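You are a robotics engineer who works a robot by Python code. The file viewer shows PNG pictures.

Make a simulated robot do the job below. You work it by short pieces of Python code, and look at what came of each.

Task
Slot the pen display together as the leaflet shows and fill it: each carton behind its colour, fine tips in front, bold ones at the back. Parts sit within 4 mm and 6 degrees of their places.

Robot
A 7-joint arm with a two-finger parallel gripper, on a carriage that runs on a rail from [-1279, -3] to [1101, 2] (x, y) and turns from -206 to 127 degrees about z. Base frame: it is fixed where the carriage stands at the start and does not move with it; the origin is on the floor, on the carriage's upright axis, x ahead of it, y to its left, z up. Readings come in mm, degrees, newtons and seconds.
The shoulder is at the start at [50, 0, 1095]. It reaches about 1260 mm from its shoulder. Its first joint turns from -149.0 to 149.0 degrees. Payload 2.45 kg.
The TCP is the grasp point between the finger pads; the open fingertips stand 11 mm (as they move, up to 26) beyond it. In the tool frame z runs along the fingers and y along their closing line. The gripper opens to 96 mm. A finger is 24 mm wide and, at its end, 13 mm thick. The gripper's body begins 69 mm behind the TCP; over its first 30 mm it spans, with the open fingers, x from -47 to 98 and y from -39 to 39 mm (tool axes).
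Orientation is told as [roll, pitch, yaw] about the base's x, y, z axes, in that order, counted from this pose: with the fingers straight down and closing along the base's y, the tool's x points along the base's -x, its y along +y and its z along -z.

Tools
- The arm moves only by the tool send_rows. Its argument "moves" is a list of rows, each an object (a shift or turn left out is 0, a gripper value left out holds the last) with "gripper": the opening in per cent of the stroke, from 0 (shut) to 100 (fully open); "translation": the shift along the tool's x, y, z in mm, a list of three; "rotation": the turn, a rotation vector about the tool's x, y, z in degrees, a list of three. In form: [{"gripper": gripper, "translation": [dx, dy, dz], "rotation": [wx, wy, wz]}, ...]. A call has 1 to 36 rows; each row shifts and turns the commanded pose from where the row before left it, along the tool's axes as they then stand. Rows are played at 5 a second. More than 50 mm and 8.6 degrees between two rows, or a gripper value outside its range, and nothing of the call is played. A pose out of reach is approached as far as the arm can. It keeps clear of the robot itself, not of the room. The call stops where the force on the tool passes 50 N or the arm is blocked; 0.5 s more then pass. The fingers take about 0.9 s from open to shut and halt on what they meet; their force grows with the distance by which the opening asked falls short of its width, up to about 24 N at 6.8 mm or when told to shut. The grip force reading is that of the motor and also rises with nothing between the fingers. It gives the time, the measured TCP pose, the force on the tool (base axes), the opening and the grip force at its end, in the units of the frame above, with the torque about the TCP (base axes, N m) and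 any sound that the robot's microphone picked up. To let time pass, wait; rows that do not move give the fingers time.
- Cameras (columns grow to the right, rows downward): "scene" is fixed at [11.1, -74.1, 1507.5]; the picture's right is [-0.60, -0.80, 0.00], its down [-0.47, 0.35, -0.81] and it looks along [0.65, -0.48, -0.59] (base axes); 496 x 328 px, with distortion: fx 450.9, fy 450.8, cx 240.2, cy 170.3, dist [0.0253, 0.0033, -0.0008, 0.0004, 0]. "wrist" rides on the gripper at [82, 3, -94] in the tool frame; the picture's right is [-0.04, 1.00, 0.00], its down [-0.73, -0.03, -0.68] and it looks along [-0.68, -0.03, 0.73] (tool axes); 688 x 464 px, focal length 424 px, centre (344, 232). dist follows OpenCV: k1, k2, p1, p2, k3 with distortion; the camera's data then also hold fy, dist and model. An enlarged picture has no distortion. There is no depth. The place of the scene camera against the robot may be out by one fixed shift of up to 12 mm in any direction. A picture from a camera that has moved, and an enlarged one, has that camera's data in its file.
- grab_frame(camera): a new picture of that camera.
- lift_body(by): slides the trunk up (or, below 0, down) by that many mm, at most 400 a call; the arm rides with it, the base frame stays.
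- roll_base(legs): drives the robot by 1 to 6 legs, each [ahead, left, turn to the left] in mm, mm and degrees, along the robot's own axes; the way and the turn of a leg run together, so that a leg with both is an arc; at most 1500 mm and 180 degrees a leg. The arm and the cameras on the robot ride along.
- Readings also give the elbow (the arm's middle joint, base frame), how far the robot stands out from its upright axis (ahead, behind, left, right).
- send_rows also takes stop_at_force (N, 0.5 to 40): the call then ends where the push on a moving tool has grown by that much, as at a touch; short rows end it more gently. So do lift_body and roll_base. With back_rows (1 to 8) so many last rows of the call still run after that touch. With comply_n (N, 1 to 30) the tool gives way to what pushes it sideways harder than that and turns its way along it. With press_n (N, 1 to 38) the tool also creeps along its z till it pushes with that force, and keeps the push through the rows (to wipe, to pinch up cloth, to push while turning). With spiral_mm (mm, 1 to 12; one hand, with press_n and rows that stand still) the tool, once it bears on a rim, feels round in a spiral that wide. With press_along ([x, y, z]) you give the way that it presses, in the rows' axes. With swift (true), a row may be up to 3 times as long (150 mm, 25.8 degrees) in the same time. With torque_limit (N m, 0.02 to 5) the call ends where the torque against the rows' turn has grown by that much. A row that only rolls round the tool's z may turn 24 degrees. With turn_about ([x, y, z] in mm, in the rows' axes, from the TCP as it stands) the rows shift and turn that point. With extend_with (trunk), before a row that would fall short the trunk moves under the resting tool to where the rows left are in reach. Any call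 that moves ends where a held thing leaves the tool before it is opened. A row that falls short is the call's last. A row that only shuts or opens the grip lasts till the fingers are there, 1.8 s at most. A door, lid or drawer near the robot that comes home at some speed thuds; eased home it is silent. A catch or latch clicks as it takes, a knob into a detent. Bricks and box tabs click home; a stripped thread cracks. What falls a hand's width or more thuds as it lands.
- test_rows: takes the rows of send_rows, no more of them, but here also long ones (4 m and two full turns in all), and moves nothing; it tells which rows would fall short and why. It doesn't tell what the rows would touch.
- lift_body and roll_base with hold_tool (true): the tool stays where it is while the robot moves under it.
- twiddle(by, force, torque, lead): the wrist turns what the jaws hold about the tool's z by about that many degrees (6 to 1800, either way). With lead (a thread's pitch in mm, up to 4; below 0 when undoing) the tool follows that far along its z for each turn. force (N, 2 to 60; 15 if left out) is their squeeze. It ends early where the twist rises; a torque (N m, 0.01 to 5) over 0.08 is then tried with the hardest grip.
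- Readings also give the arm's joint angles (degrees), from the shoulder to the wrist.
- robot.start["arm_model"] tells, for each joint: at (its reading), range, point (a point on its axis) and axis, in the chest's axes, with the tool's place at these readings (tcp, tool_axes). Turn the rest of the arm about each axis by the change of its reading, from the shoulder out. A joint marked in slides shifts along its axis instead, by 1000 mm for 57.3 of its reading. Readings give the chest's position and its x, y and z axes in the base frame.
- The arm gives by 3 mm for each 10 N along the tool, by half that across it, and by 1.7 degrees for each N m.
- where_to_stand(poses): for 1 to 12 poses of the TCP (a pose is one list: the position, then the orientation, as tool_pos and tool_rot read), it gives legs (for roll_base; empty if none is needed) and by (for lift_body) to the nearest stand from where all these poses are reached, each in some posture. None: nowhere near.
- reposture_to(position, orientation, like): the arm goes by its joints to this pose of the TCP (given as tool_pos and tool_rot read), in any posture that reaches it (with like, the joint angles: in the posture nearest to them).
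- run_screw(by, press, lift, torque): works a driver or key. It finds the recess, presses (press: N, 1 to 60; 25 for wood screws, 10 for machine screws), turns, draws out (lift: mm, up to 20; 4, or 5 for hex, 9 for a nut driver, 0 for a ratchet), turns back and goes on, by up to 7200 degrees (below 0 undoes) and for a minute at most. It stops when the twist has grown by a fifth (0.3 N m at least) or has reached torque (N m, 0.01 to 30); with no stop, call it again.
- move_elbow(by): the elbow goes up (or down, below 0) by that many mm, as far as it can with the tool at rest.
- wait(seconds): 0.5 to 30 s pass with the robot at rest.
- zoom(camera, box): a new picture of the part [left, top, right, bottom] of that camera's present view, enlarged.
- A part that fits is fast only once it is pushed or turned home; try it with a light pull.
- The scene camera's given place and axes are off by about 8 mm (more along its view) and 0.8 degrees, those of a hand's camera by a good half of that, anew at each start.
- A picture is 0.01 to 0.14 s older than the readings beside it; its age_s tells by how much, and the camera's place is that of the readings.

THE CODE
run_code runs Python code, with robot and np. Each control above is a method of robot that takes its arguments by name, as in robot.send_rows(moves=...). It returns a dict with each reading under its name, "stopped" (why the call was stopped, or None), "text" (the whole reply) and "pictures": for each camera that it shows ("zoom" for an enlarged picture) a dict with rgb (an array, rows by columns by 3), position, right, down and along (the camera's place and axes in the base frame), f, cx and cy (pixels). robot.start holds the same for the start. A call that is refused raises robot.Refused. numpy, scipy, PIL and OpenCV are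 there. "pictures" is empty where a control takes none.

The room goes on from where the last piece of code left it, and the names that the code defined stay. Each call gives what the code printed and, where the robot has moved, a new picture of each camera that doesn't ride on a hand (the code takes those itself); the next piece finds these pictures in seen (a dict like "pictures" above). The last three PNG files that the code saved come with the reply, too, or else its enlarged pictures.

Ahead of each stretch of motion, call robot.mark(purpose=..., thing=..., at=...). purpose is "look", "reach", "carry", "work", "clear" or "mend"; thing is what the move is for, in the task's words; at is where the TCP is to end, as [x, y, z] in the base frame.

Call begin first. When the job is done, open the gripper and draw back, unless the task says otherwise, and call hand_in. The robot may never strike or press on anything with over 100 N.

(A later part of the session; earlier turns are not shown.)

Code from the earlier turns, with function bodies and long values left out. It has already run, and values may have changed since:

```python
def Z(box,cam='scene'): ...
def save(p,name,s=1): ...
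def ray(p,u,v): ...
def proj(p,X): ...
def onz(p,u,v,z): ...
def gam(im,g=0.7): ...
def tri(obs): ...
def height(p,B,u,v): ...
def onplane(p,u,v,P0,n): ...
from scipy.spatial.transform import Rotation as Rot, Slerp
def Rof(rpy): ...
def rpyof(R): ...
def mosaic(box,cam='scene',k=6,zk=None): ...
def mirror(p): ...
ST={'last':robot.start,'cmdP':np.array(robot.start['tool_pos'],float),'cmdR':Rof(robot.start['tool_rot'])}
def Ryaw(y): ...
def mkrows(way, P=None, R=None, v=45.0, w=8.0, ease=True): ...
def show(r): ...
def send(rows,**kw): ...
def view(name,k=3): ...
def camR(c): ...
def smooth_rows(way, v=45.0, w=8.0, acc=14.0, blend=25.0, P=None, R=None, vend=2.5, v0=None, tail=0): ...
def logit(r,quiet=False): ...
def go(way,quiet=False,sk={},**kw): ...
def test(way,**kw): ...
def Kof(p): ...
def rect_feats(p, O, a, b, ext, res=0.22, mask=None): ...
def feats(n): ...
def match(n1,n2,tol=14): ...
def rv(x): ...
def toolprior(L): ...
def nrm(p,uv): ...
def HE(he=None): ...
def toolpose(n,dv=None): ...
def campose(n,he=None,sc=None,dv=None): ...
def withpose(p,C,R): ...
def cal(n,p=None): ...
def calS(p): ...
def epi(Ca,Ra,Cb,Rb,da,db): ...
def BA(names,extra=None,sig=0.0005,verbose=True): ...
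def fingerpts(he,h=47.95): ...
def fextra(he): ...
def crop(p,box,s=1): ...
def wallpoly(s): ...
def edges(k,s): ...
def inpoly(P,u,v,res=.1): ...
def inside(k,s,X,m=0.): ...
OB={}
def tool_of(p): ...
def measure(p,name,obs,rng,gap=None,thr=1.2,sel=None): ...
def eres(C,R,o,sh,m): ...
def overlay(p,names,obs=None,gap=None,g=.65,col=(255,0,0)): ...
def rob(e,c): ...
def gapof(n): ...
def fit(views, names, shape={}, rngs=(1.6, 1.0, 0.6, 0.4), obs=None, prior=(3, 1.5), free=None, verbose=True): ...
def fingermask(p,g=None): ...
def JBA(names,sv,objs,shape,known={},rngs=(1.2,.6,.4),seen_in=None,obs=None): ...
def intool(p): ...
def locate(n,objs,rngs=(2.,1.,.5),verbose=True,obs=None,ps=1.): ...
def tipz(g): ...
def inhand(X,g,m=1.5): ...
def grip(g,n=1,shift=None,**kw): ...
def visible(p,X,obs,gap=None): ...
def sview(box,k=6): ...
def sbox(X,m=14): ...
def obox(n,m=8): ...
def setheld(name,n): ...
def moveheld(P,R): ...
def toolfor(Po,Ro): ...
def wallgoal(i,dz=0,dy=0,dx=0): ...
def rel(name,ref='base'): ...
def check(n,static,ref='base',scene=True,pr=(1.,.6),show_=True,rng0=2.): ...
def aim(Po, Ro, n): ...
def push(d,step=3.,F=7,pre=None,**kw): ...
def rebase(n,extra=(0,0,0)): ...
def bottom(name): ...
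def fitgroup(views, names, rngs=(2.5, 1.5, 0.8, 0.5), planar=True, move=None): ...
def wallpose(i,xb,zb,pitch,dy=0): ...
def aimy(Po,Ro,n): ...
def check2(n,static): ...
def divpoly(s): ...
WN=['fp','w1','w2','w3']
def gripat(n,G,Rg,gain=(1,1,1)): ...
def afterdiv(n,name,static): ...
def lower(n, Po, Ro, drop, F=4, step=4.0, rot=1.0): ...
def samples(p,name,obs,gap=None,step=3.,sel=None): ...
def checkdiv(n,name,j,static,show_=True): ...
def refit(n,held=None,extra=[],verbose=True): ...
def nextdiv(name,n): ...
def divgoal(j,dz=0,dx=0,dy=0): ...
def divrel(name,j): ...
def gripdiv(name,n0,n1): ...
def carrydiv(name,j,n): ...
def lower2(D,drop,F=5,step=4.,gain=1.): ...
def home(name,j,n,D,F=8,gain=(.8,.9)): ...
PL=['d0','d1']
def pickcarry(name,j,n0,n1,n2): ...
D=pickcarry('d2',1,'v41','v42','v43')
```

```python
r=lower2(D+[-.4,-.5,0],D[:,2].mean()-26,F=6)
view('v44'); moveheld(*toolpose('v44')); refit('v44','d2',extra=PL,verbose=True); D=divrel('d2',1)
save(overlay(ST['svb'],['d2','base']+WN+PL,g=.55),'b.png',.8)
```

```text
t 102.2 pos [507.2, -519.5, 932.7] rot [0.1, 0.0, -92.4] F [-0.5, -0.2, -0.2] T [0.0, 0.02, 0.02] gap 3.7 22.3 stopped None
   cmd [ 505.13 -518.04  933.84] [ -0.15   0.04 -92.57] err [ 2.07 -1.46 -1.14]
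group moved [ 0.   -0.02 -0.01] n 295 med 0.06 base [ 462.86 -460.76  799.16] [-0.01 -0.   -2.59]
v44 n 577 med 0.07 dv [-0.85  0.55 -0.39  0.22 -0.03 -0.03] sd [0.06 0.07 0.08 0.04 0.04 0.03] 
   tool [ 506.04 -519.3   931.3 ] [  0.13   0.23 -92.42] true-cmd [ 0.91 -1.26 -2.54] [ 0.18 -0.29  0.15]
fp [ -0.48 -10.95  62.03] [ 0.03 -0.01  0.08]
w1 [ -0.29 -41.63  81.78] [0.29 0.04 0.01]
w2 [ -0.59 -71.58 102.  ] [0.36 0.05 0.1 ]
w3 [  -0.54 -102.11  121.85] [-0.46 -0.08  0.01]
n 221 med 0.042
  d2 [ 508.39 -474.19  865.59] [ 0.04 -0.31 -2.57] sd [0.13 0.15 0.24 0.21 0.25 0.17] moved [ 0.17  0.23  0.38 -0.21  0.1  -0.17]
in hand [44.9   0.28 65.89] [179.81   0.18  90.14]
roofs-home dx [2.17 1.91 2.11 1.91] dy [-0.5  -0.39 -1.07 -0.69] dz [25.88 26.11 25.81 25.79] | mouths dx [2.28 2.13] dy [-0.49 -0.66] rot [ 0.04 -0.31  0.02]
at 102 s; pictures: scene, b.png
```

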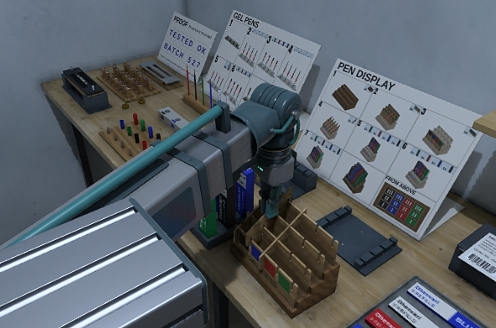

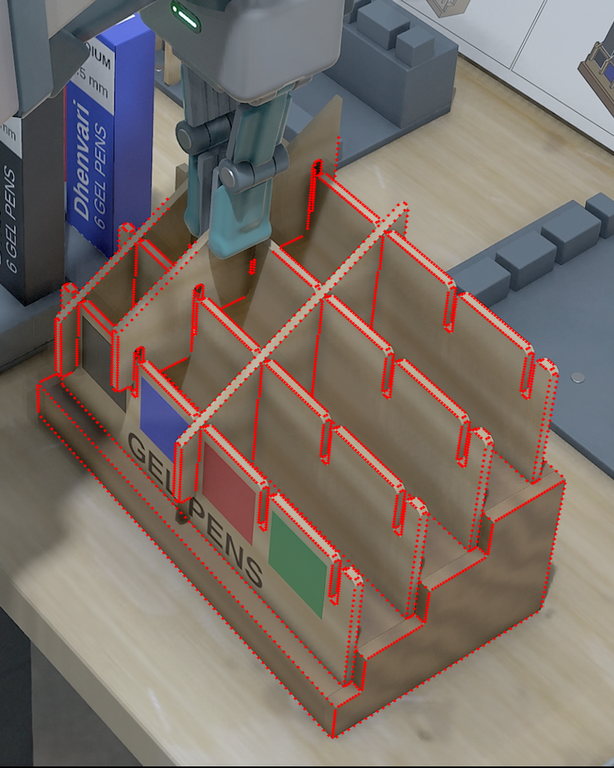

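```python
def nudge(D,dz=0,gain=(.8,.7),tail=1):
    c=OB['base']['R']@np.array([-D[:,0].mean()*gain[0],-D[:,1].mean()*gain[1],dz])
    return go([(ST['cmdP']+c,None)],v=2,tail=tail)
nudge(D,dz=-1.5)
view('v45'); moveheld(*toolpose('v45')); refit('v45','d2',extra=PL,verbose=False); D=divrel('d2',1)
save(overlay(ST['svb'],['d2','base']+WN+PL,g=.55),'b.png',.8)
```

```text
t 102.9 pos [505.2, -517.1, 931.1] rot [0.1, 0.0, -92.4] F [0.2, 0.6, -0.4] T [0.04, 0.0, -0.02] gap 3.7 21.1 stopped None
   cmd [ 503.53 -517.51  932.34] [ -0.15   0.04 -92.57] err [ 1.67  0.41 -1.24]
group moved [-0.  0. -0.] n 291 med 0.054 base [ 462.86 -460.75  799.16] [-0.01 -0.   -2.59]
v45 n 758 med 0.034 dv [-0.61  0.43 -0.01  0.07 -0.12 -0.08] sd [0.04 0.05 0.05 0.03 0.03 0.02] 
   tool [ 504.49 -517.84  930.79] [  0.21   0.04 -92.46] true-cmd [ 0.95 -0.33 -1.55] [-0.01 -0.36  0.12]
n 236 med 0.059
  d2 [ 506.84 -473.03  864.86] [-0.08 -0.42 -2.52] sd [0.13 0.16 0.24 0.22 0.26 0.17] moved [-0.11 -0.08 -0.08  0.07 -0.03  0.08]
in hand [44.82  0.18 65.97] [179.88   0.2   90.07]
roofs-home dx [0.55 0.47 0.38 0.26] dy [0.45 0.43 0.39 0.29] dz [25.14 25.24 25.18 25.21] | mouths dx [0.7  0.55] dy [0.42 0.24] rot [-0.07 -0.41  0.06]
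at 103 s; pictures: scene, b.png
```

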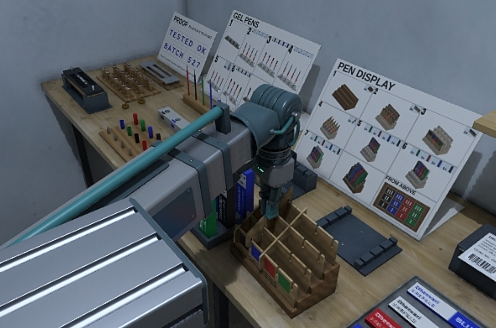

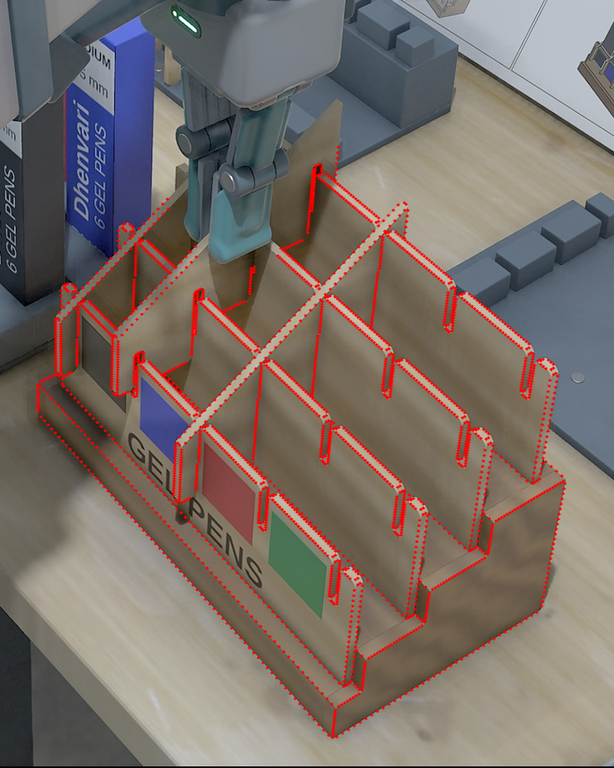

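```python
def home(name,j,n,D,F=11,gain=(.6,.5)):
    c=OB['base']['R']@np.array([-D[:,0].mean()*gain[0],-D[:,1].mean()*gain[1],0]); h=D[:,2].mean(); R=ST['cmdR']
    st=[];z=h
    while z>-1.8:
        s=min(1.8 if 16.5<z<24.5 else (2. if z<4 else 3.6),z+1.81); st.append(s); z-=s
    rows=[{'translation':[float(x) for x in R.T@(np.array([0,0,-s])+(c if i==0 else 0))]} for i,s in enumerate(st)]
    r=send(rows,stop_at_force=F); ST['cmdP']=ST['cmdP']+c-[0,0,sum(st)]
    if r['stopped']:
        cm=robot.grab_frame(camera='wrist')['pictures']['wrist']; P1,_,P2,_=toolprior({'r':r,'cam':cm}); ST['cmdP'][2]=(P1[2]+P2[2])/2
    logit(r)
    view(n); moveheld(*toolpose(n)); refit(n,name,extra=PL,verbose=False); D=divrel(name,j)
    save(overlay(ST['svb'],[name,'base']+WN+PL,g=.55),'b.png',1.); return D
D=home('d2',1,'v46',D)
```

```text
t 105.2 pos [504.6, -518.1, 906.0] rot [0.1, 0.0, -92.4] F [1.3, -0.5, 2.7] T [0.04, 0.02, -0.02] gap 3.7 21.7 stopped None
   cmd [ 503.27 -517.69  905.33] [ -0.15   0.04 -92.57] err [ 1.33 -0.41  0.67]
group moved [0. 0. 0.] n 288 med 0.061 base [ 462.85 -460.75  799.16] [-0.01 -0.   -2.58]
v46 n 670 med 0.038 dv [-0.45  0.09 -0.21 -0.03 -0.13 -0.02] sd [0.03 0.04 0.05 0.04 0.03 0.03] 
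   tool [ 503.9  -518.26  905.83] [  0.23  -0.02 -92.44] true-cmd [ 0.63 -0.57  0.49] [-0.07 -0.38  0.13]
n 187 med 0.055
  d2 [ 506.21 -473.86  839.73] [-0.13 -0.62 -2.25] sd [0.17 0.21 0.3  0.32 0.41 0.27] moved [-0.05 -0.34 -0.12 -0.   -0.18  0.25]
in hand [44.48  0.15 66.08] [179.89   0.39  89.82]
roofs-home dx [ 0.   -0.   -0.06 -0.09] dy [-0.33 -0.47 -0.46 -0.38] dz [-0.    0.12  0.11  0.16] | mouths dx [0.22 0.34] dy [-0.38 -0.47] rot [-0.13 -0.61  0.33]
at 105 s; pictures: scene, b.png
```

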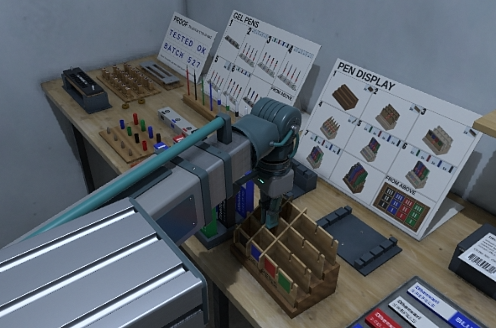

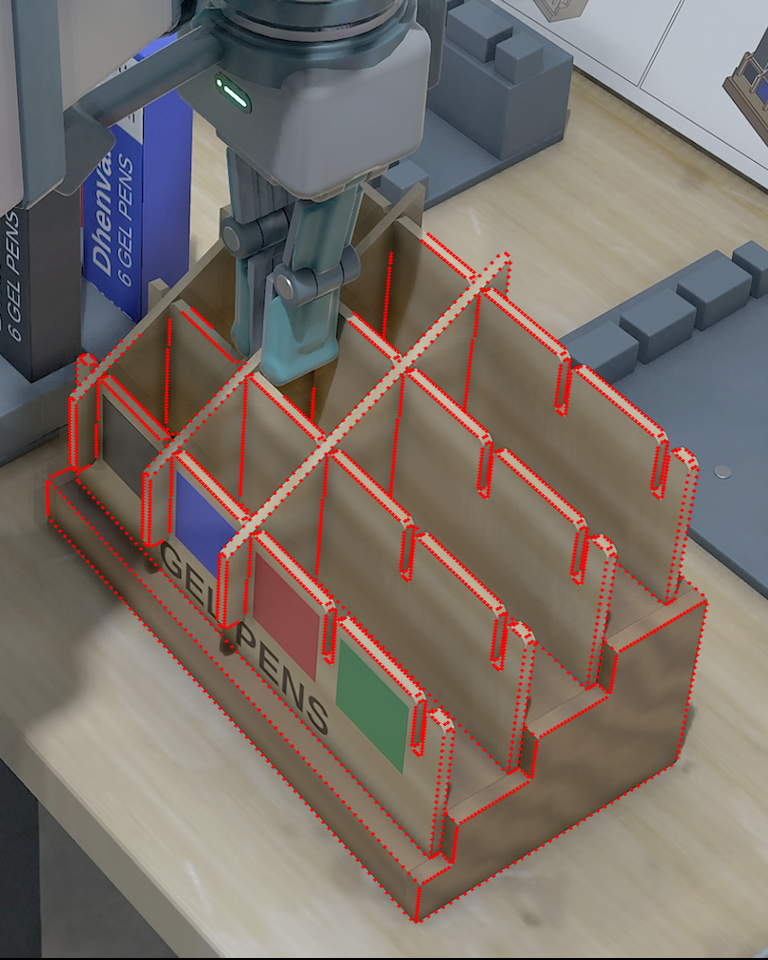

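```python
PL=['d0','d1','d2']
nextdiv('d3','v47')
```

```text
t 106.1 pos [503.2, -518.4, 904.4] rot [0.1, 0.0, -92.4] F [-0.3, -0.1, 0.1] T [0.02, 0.0, 0.0] gap 14.6 0.1 stopped None
   cmd [ 503.27 -517.69  906.83] [ -0.15   0.04 -92.57] err [-0.07 -0.71 -2.43]
17 every row is in reach
t 110.0 pos [720.9, -720.1, 869.9] rot [-0.1, 0.2, -89.9] F [0.4, 0.4, 0.3] T [-0.01, 0.0, -0.01] gap 15.9 0.0 stopped None
   cmd [ 722.18 -718.9   871.46] [  0.     0.   -89.75] err [-1.28 -1.2  -1.56]
v47 n 194 med 0.073 dv [ 0.51 -0.29 -0.32  0.   -0.05 -0.02] sd [0.03 0.19 0.27 0.08 0.06 0.05] 
   tool [ 721.83 -720.95  869.75] [ -0.12   0.13 -89.96] true-cmd [-0.35 -2.05 -1.71] [ 0.13  0.12 -0.21]
divider in tool [46.7   0.51 64.99]
group moved [-0.    0.02  0.01] n 294 med 0.058 base [ 462.84 -460.73  799.16] [-0.01 -0.   -2.57]
fp [ -0.47 -10.97  62.03] [0.01 0.   0.06]
w1 [ -0.54 -41.19  82.02] [ 0.1   0.   -0.01]
w2 [ -0.64 -71.57 102.01] [ 0.13  0.   -0.03]
w3 [  -0.7  -102.08  122.01] [-0.14 -0.01  0.  ]
d0 [ -0.35 -10.86  40.69] [ 0.01 -0.47  0.36]
d1 [ 88.28 -10.7   40.49] [ 0.09 -0.38  0.32]
d2 [ 43.91 -11.14  40.56] [-0.09 -0.6   0.32]
at 110 s; pictures: scene, a.png, b.png
```

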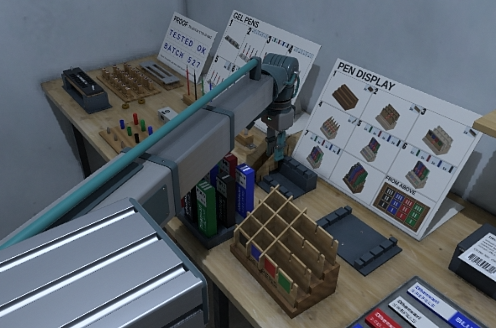

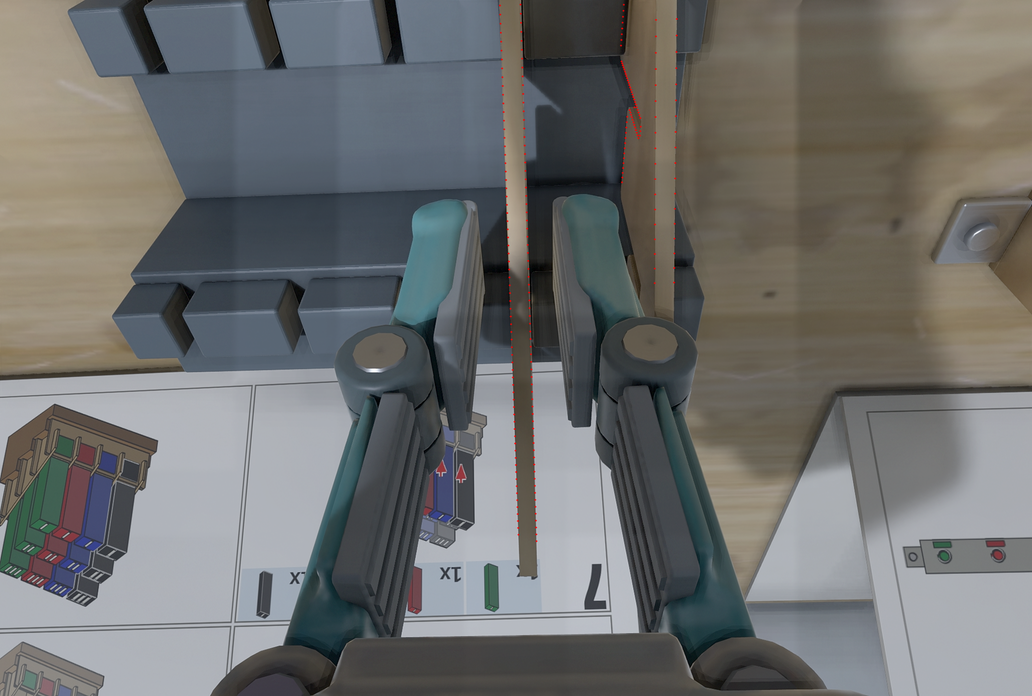

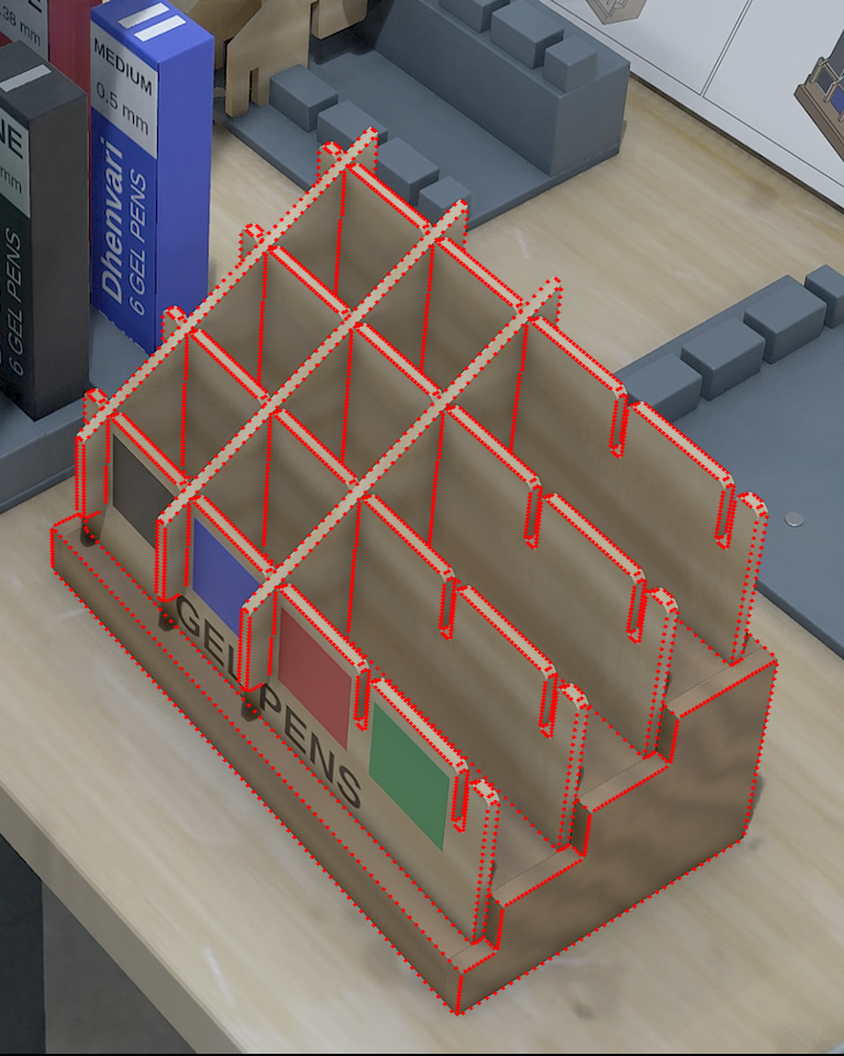

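```python
D=pickcarry('d3',-1,'v47','v48','v49')
```

```text
t 110.9 pos [724.6, -718.8, 871.2] rot [-0.1, 0.2, -89.9] F [0.3, 0.0, 0.1] T [-0.02, 0.03, -0.02] gap 4.1 22.3 stopped None
   cmd [ 722.47 -717.15  872.92] [  0.     0.   -89.75] err [ 2.13 -1.65 -1.72]
v48 n 82 med 0.023 dv [-1.07 -0.6  -0.09 -0.01 -0.03 -0.  ] sd [0.11 0.3  0.47 0.08 0.06 0.07] 
   tool [ 722.87 -719.26  871.14] [ -0.09   0.15 -89.92] true-cmd [ 0.4  -2.11 -1.78] [ 0.15  0.09 -0.17]
n 285 med 0.037
  d3 [ 722.3  -673.95  805.08] [0.18 0.62 0.  ] sd [0.11 0.14 0.2  0.18 0.23 0.15] moved [ 0.12  0.15  0.22  0.17  0.6  -0.01]
in hand [45.15 -0.42 66.18] [-179.97   -0.54   90.07]
19 every row is in reach
t 115.3 pos [418.0, -514.2, 968.5] rot [-0.1, -0.1, -92.4] F [-0.5, -0.2, 0.6] T [0.05, -0.01, -0.02] gap 4.1 21.3 stopped None
   cmd [ 415.57 -514.71  971.56] [ -0.15  -0.04 -92.57] err [ 2.43  0.51 -3.06]
v49 n 847 med 0.038 dv [-0.69  0.48  0.62 -0.03 -0.06 -0.1 ] sd [0.06 0.07 0.05 0.04 0.03 0.02] 
   tool [ 416.95 -514.35  970.  ] [ -0.    -0.13 -92.54] true-cmd [ 1.38  0.36 -1.56] [-0.1  -0.14  0.03]
n 282 med 0.044
  d3 [ 418.65 -469.32  903.99] [-0.15  0.33 -2.55] sd [0.1  0.14 0.24 0.21 0.2  0.13] moved [-0.29  0.07 -0.03 -0.03  0.48 -0.02]
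in hand [45.21 -0.3  65.91] [179.98  -0.33  90.01]
rel [-43.75 -10.58 104.83] [-0.14  0.34  0.02]
roofs-home dx [1.12 1.32 1.54 1.73] dy [ 0.43  0.1  -0.    0.16] dz [64.3  64.34 64.37 64.4 ] | mouths dx [1.   1.49] dy [0.38 0.06] rot [-0.14  0.34  0.02]
at 115 s; pictures: scene, c.png, a.png, b.png
```

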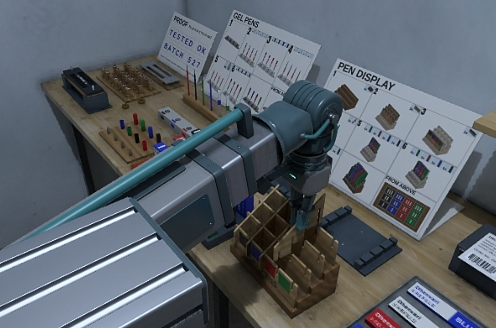

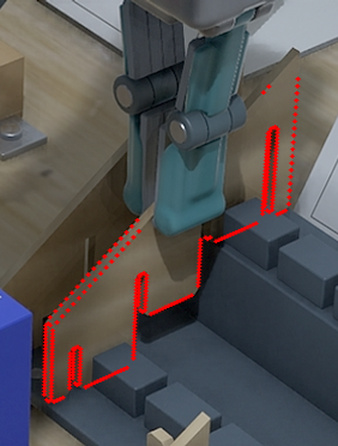

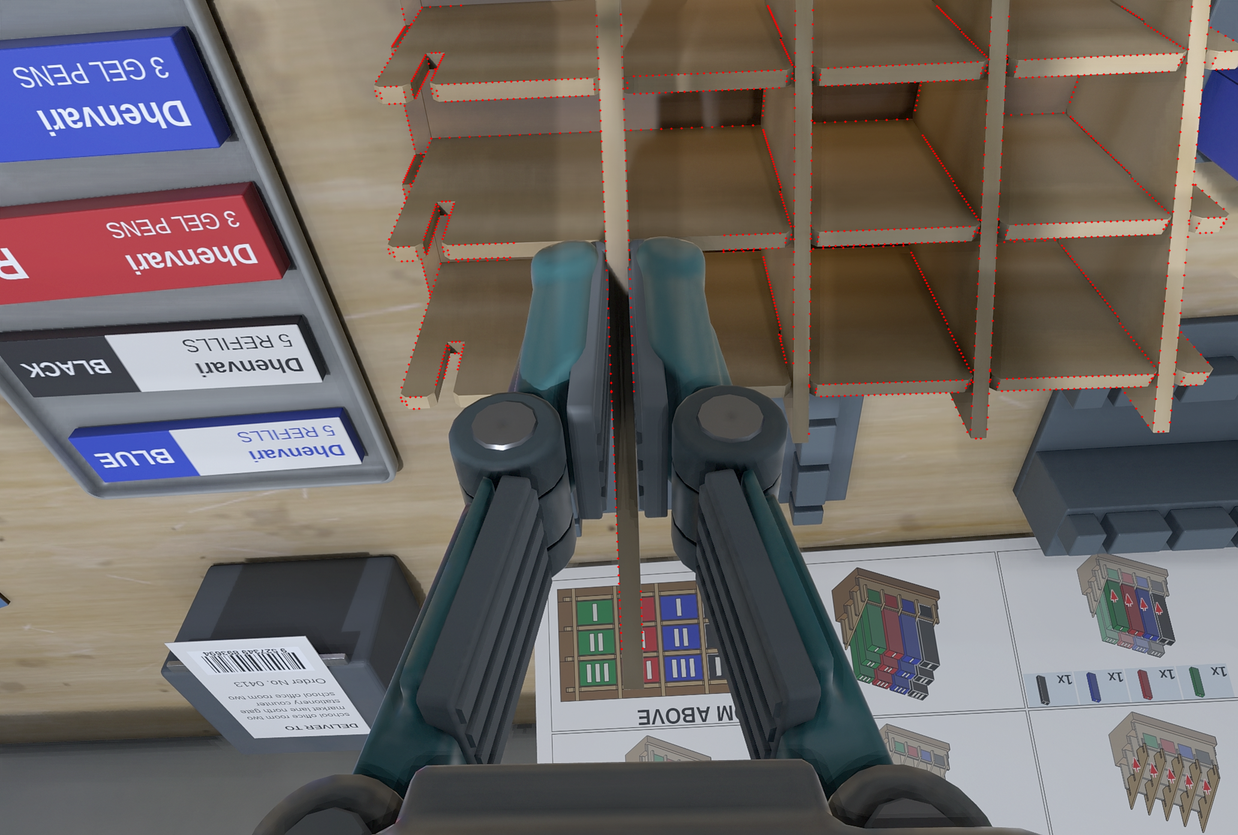

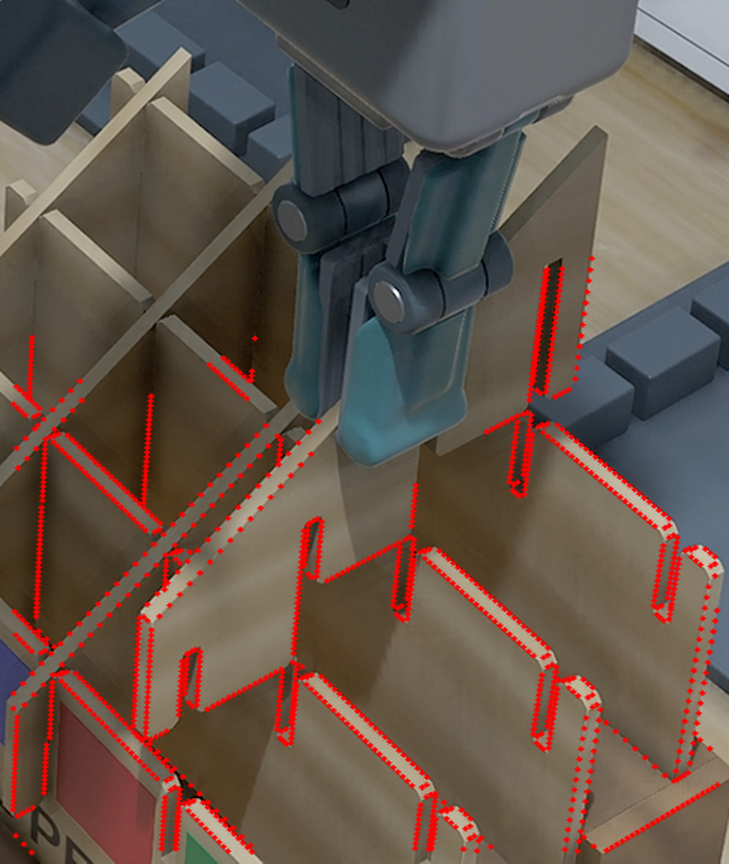

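```python
def mid(name,j,n,D,bias=(0,-.3,0),gain=.8):
    r=lower2(D+bias,D[:,2].mean()-25.5,F=7,gain=gain)
    view(n); moveheld(*toolpose(n)); refit(n,name,extra=PL,verbose=False); D=divrel(name,j)
    save(overlay(ST['svb'],[name,'base']+WN+PL,g=.55),'b.png',.8); return D
D=mid('d3',-1,'v50',D)
```

```text
t 118.1 pos [415.6, -514.1, 932.6] rot [-0.1, -0.2, -92.4] F [-0.2, -0.2, -0.3] T [-0.02, -0.05, 0.02] gap 4.1 21.6 stopped None
   cmd [ 414.43 -514.55  932.71] [ -0.15  -0.04 -92.57] err [ 1.17  0.45 -0.11]
group moved [ 0.   -0.03 -0.01] n 281 med 0.065 base [ 462.86 -460.76  799.16] [-0.01 -0.   -2.58]
v50 n 687 med 0.041 dv [-0.6   0.58 -0.16 -0.03 -0.09 -0.14] sd [0.05 0.05 0.05 0.04 0.03 0.02] 
   tool [ 415.19 -513.74  931.71] [ -0.01  -0.2  -92.61] true-cmd [ 0.76  0.81 -1.  ] [-0.17 -0.12 -0.04]
n 225 med 0.043
  d3 [ 417.18 -468.56  865.98] [-0.2   0.02 -2.61] sd [0.11 0.16 0.26 0.28 0.23 0.16] moved [ 0.25  0.24  0.34  0.   -0.32  0.02]
in hand [45.46 -0.06 65.56] [180.    -0.01  90.  ]
roofs-home dx [-0.38 -0.25 -0.25 -0.74] dy [0.75 0.78 0.75 0.15] dz [26.31 26.37 26.48 26.55] | mouths dx [-0.39 -0.76] dy [0.68 0.01] rot [-0.2   0.03 -0.03]
at 118 s; pictures: scene, b.png
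```

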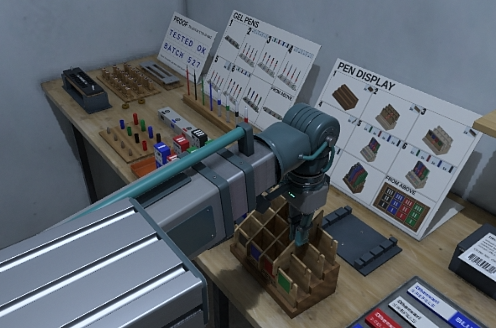

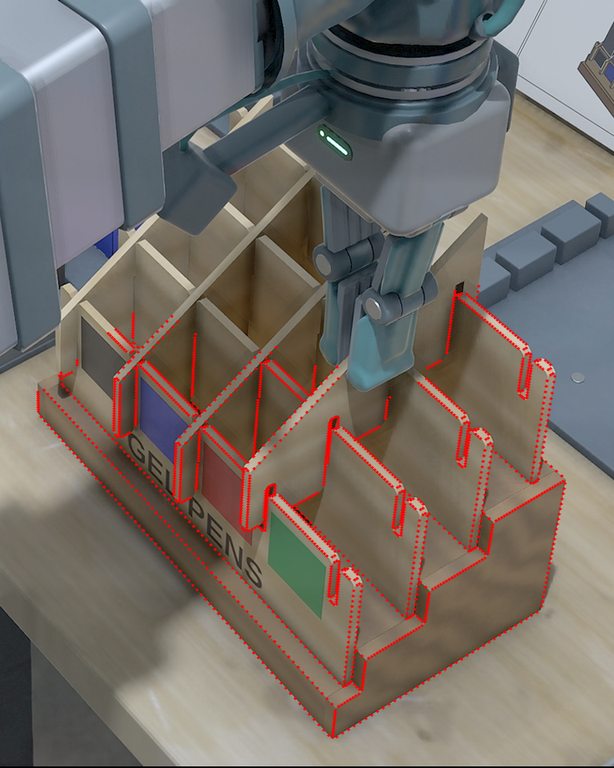

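```python
D=home('d3',-1,'v51',D,gain=(.5,.7))
```

```text
t 120.5 pos [416.1, -516.4, 905.4] rot [-0.1, 0.0, -92.4] F [0.3, -0.6, 8.6] T [0.16, -0.03, 0.0] gap 4.1 22.0 stopped None
   cmd [ 414.62 -514.99  904.47] [ -0.15  -0.04 -92.57] err [ 1.48 -1.41  0.93]
group moved [-0.   -0.01 -0.01] n 270 med 0.065 base [ 462.86 -460.78  799.16] [-0.01 -0.   -2.59]
v51 n 658 med 0.056 dv [-0.62  0.81  0.59 -0.   -0.11 -0.11] sd [0.04 0.04 0.05 0.04 0.04 0.03] 
   tool [ 415.35 -515.6   905.15] [  0.03   0.06 -92.55] true-cmd [ 0.73 -0.61  0.68] [ 0.09 -0.18  0.02]
n 195 med 0.042
  d3 [ 417.4  -470.44  839.47] [-0.28 -0.19 -2.47] sd [0.16 0.22 0.31 0.34 0.37 0.24] moved [ 0.05 -0.33 -0.18 -0.35 -0.16  0.08]
in hand [45.13  0.01 65.74] [179.65   0.17  89.92]
roofs-home dx [-0.26 -0.29 -0.28 -0.18] dy [-0.24 -0.14 -0.07 -0.23] dz [-0.05  0.2   0.39  0.34] | mouths dx [-0.19 -0.05] dy [-0.34 -0.42] rot [-0.28 -0.19  0.12]
at 120 s; pictures: scene, b.png
```

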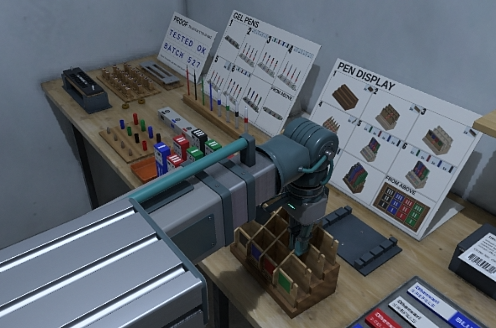

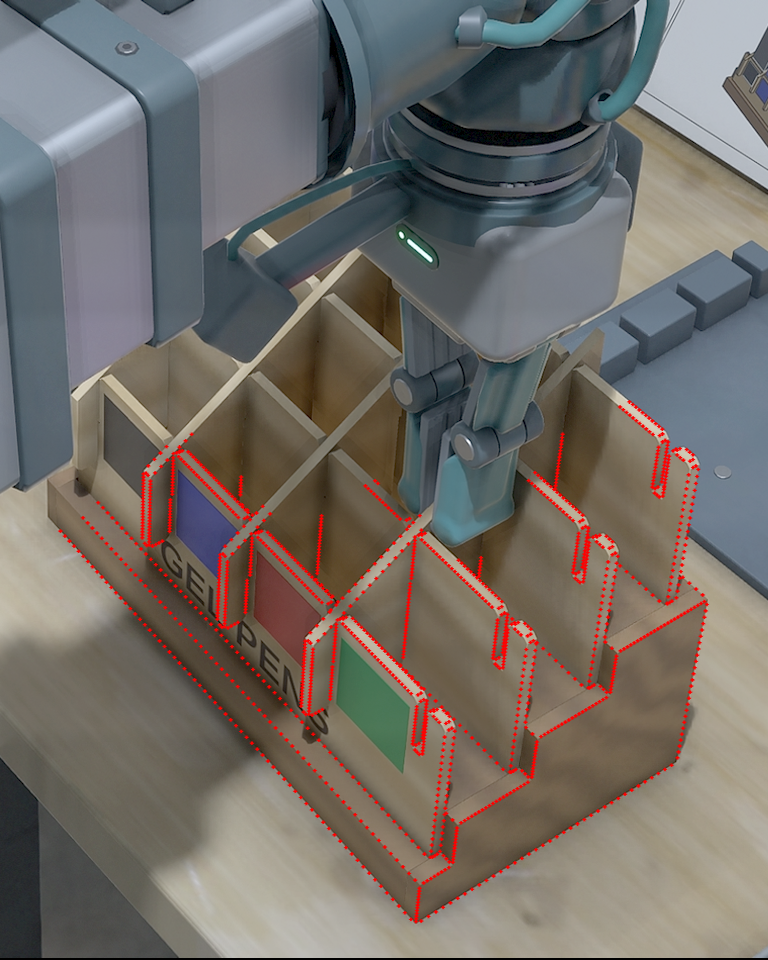

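```python
PL=['d0','d1','d2','d3']
ST['cmdP']=ST['cmdP']+[-.3,-1.5,-1.]
nextdiv('d4','v52')
```

```text
t 121.2 pos [415.2, -515.4, 903.4] rot [0.0, 0.1, -92.5] F [-0.2, -0.1, 0.5] T [-0.02, -0.01, -0.04] gap 14.6 0.1 stopped None
   cmd [ 414.32 -516.49  904.97] [ -0.15  -0.04 -92.57] err [ 0.88  1.09 -1.57]
19 every row is in reach
t 125.5 pos [753.1, -718.8, 870.8] rot [0.2, 0.0, -89.9] F [-0.3, -0.5, -0.2] T [0.03, -0.01, 0.02] gap 16.0 0.1 stopped None
   cmd [ 752.15 -718.86  871.46] [  0.     0.   -89.75] err [ 0.95  0.06 -0.66]
v52 n 137 med 0.074 dv [-0.79 -0.22 -0.33 -0.   -0.04 -0.06] sd [0.04 0.59 0.58 0.08 0.07 0.06] 
   tool [ 752.7  -719.1   870.08] [  0.25  -0.05 -89.94] true-cmd [ 0.55 -0.23 -1.39] [-0.05 -0.25 -0.19]
divider in tool [45.09 -0.79 65.17]
group moved [0.   0.04 0.02] n 296 med 0.059 base [ 462.84 -460.74  799.16] [-0.01 -0.   -2.57]
fp [ -0.48 -11.2   62.03] [ 0.05  0.   -0.  ]
w1 [ -0.56 -41.66  82.03] [ 0.08  0.   -0.01]
w2 [ -0.64 -72.06 102.03] [ 0.11  0.   -0.01]
w3 [  -0.69 -102.62  122.03] [-0.06 -0.01 -0.02]
d0 [ -0.4  -11.07  40.68] [ 0.04 -0.38  0.36]
d1 [ 88.23 -11.03  40.45] [ 0.05 -0.28  0.43]
d2 [ 43.9  -11.23  40.61] [-0.17 -0.46  0.35]
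d3 [-44.97 -11.76  40.38] [-0.16 -0.27  0.06]
at 126 s; pictures: scene, a.png, b.png
```

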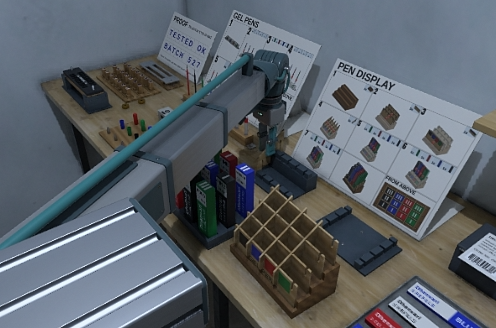

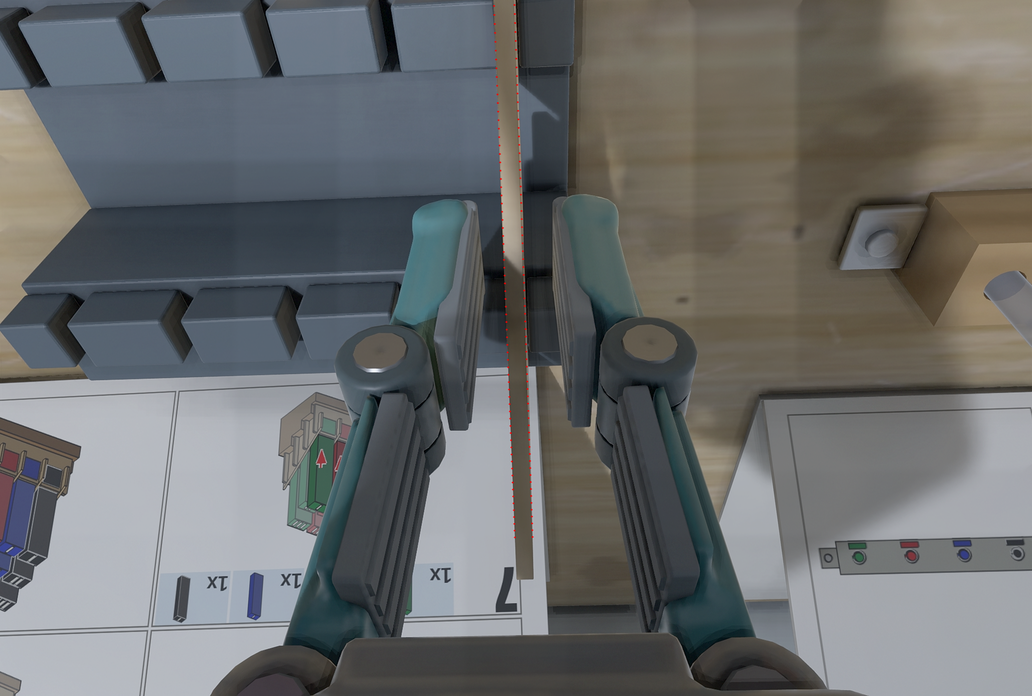

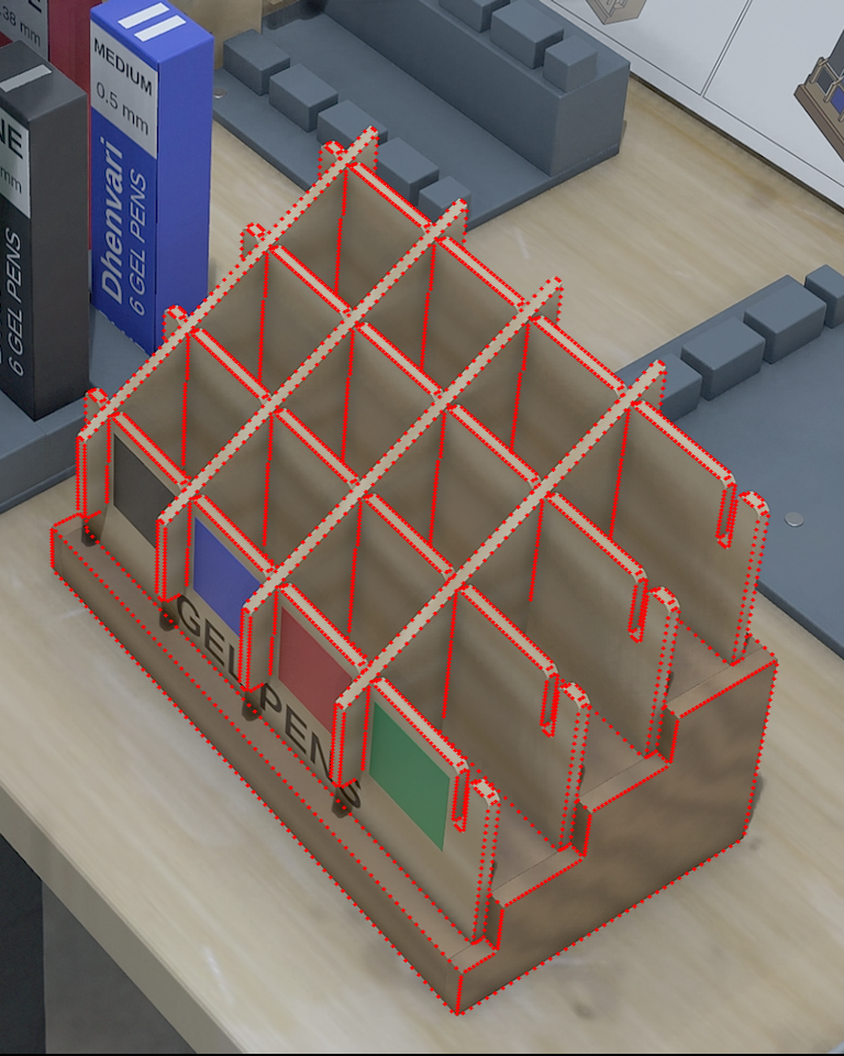

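```python
D=pickcarry('d4',-2,'v52','v53','v54')
```

```text
t 126.4 pos [753.1, -719.2, 871.9] rot [0.2, -0.1, -89.8] F [0.3, 0.3, 0.1] T [-0.02, 0.02, 0.01] gap 4.0 21.4 stopped None
   cmd [ 751.69 -718.66  872.64] [  0.     0.   -89.75] err [ 1.41 -0.54 -0.74]
n 254 med 0.032
  d4 [ 752.62 -674.54  804.49] [ 0.3  -0.37 -0.01] sd [0.11 0.19 0.24 0.18 0.24 0.16] moved [ 0.47 -0.47 -0.37  0.31 -0.34 -0.02]
in hand [44.86  0.12 67.32] [-179.56    0.18   90.16]
20 every row is in reach
t 130.9 pos [369.2, -513.3, 972.1] rot [-0.1, -0.3, -92.4] F [-0.1, -0.2, -0.7] T [0.01, -0.01, -0.03] gap 4.0 22.1 stopped None
   cmd [ 371.25 -511.96  973.02] [ -0.15  -0.44 -92.57] err [-2.05 -1.34 -0.92]
v54 n 670 med 0.034 dv [ 0.05  1.89  0.29 -0.02 -0.11 -0.07] sd [0.07 0.09 0.07 0.04 0.04 0.03] 
   tool [ 369.84 -511.25  972.27] [ -0.04  -0.29 -92.59] true-cmd [-1.41  0.71 -0.74] [ 0.14 -0.11 -0.02]
n 270 med 0.04
  d4 [ 372.   -466.58  906.05] [-0.07 -0.35 -2.54] sd [0.1  0.16 0.26 0.23 0.19 0.13] moved [ 0.2   0.19  1.03 -0.23 -0.23  0.05]
in hand [45.06  0.19 65.99] [-179.78    0.39   89.95]
rel [-90.48  -9.93 106.9 ] [-0.07 -0.34  0.03]
roofs-home dx [-1.19 -1.22 -1.24 -1.3 ] dy [1.25 1.2  1.1  1.22] dz [66.36 66.35 66.34 66.33] | mouths dx [-1.07 -1.06] dy [1.23 1.17] rot [-0.07 -0.34  0.03]
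at 131 s; pictures: scene, c.png, a.png, b.png
```

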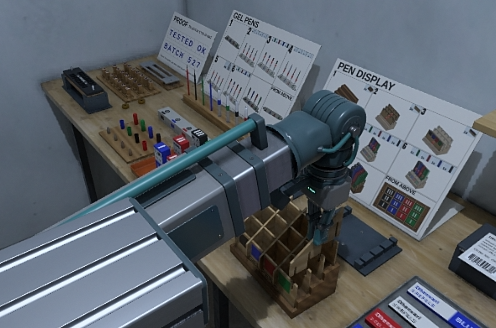

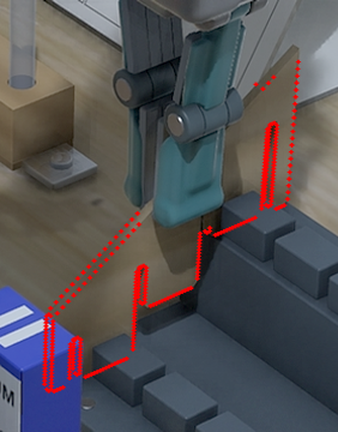

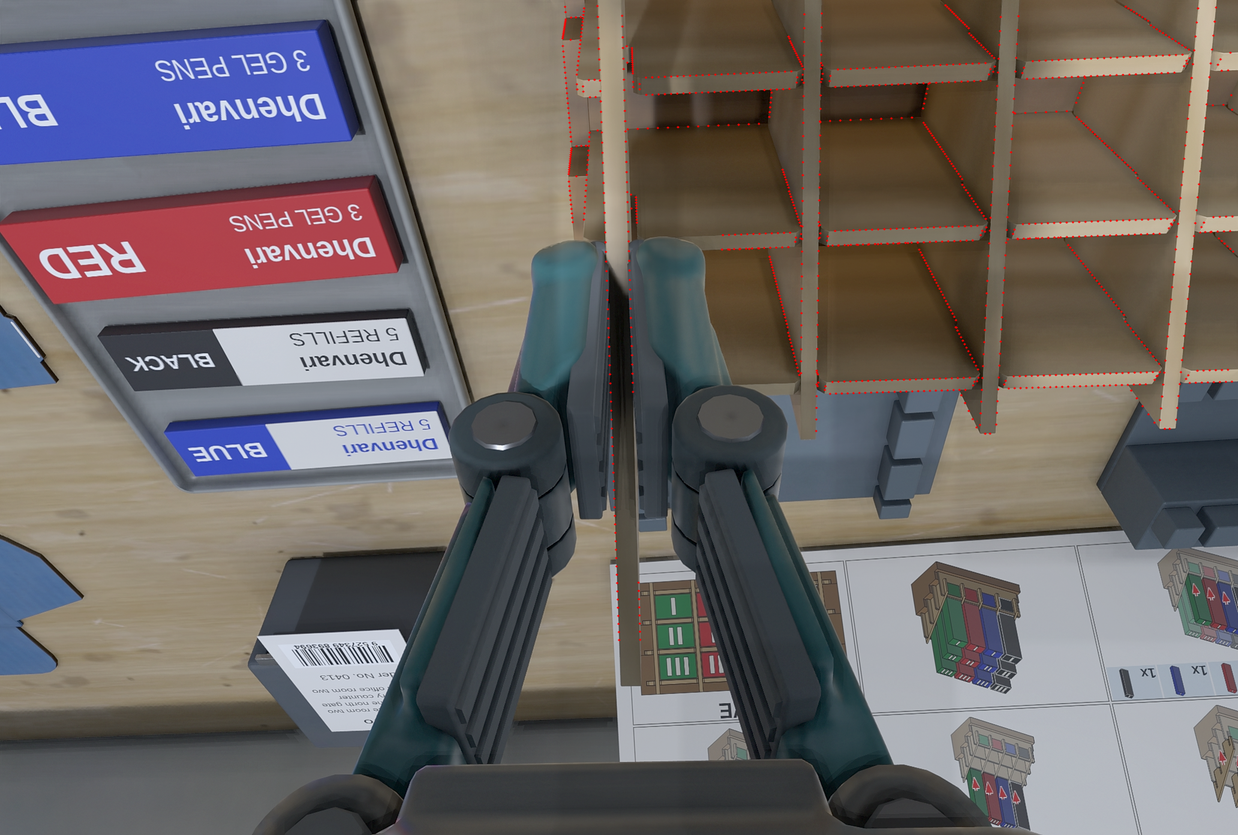

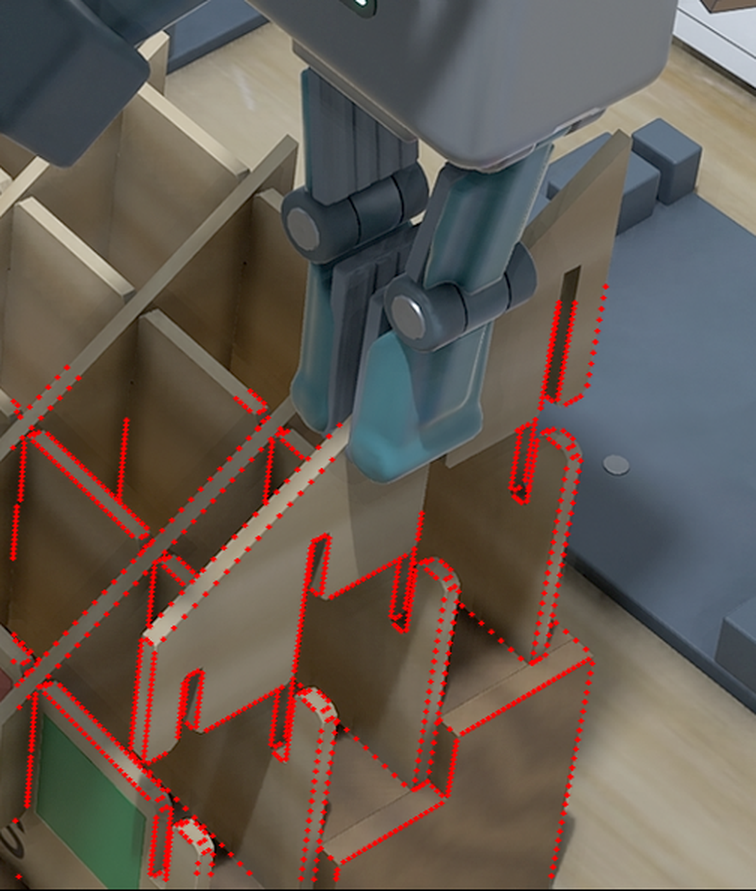

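```python
D=mid('d4',-2,'v55',D,bias=(0,-.1,0),gain=.7)
```

```text
t 133.6 pos [372.9, -511.4, 931.4] rot [-0.1, -0.3, -92.4] F [-0.2, -0.7, -0.5] T [0.0, 0.0, 0.0] gap 4.0 21.5 stopped None
   cmd [ 372.08 -512.76  932.17] [ -0.15  -0.44 -92.57] err [ 0.82  1.36 -0.77]
group moved [ 0.   -0.04 -0.02] n 242 med 0.065 base [ 462.86 -460.78  799.16] [-0.01 -0.   -2.59]
v55 n 517 med 0.045 dv [-0.   -0.13  0.25  0.05 -0.14 -0.16] sd [0.06 0.07 0.08 0.04 0.04 0.03] 
   tool [ 372.28 -512.55  931.5 ] [  0.    -0.26 -92.59] true-cmd [ 0.2   0.21 -0.67] [ 0.17 -0.16 -0.02]
n 216 med 0.044
  d4 [ 374.3  -467.43  865.85] [-0.14  0.03 -2.63] sd [0.11 0.18 0.29 0.32 0.23 0.15] moved [-0.2   0.43  0.55 -0.08  0.43 -0.09]
in hand [45.47 -0.03 65.44] [-179.88   -0.04   90.04]
roofs-home dx [1.14 1.19 1.19 0.66] dy [ 0.36  0.28  0.08 -0.25] dz [26.16 26.3  26.28 26.24] | mouths dx [1.12 0.63] dy [ 0.31 -0.35] rot [-0.14  0.04 -0.05]
at 134 s; pictures: scene, b.png
```

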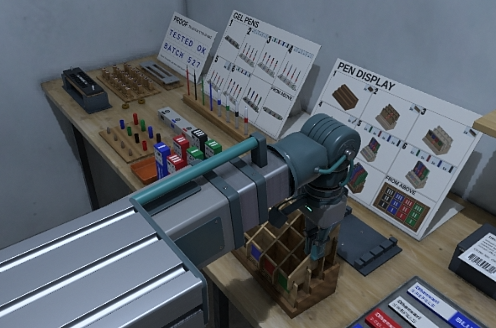

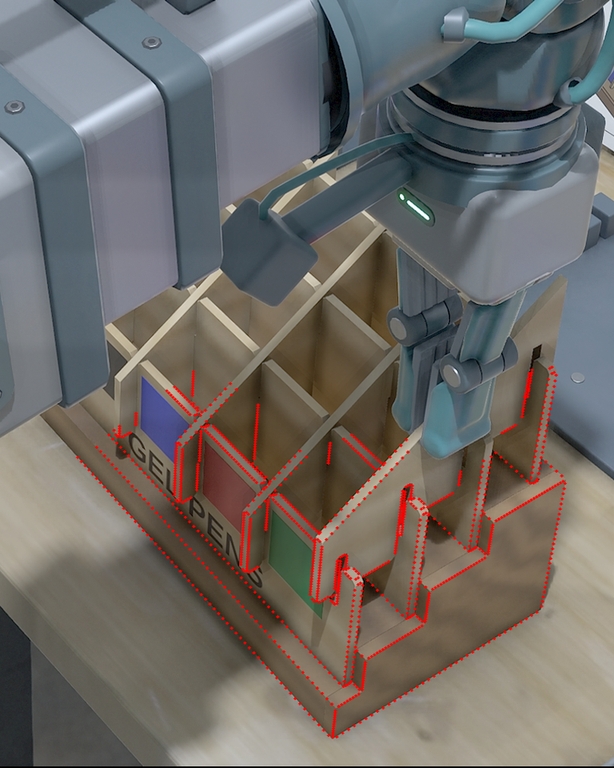

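```python
D=home('d4',-2,'v56',D,gain=(.7,.3))
```

```text
t 135.9 pos [371.3, -512.6, 905.8] rot [-0.1, -0.2, -92.4] F [1.9, -1.4, 7.0] T [0.1, -0.01, 0.01] gap 4.0 21.7 stopped None
   cmd [ 371.35 -512.77  904.11] [ -0.15  -0.44 -92.57] err [-0.05  0.17  1.69]
group moved [-0.   -0.02 -0.  ] n 225 med 0.073 base [ 462.86 -460.8   799.16] [-0.01 -0.   -2.59]
v56 n 453 med 0.048 dv [-0.24  0.29  0.39  0.05 -0.12 -0.14] sd [0.04 0.07 0.07 0.05 0.04 0.04] 
   tool [ 370.69 -512.68  906.28] [  0.08  -0.14 -92.61] true-cmd [-0.66  0.09  2.17] [ 0.29 -0.23 -0.04]
n 206 med 0.046
  d4 [ 372.77 -467.68  839.78] [-0.11 -0.12 -2.6 ] sd [0.11 0.2  0.32 0.34 0.24 0.16] moved [-0.05 -0.26 -0.95 -0.08 -0.07  0.05]
in hand [45.22 -0.06 66.39] [-179.96    0.04   89.98]
roofs-home dx [-0.41 -0.36 -0.22 -0.22] dy [-0.1  -0.06 -0.29 -0.44] dz [0.11 0.17 0.09 0.11] | mouths dx [-0.38 -0.14] dy [-0.13 -0.51] rot [-0.1  -0.11 -0.  ]
at 136 s; pictures: scene, b.png
```

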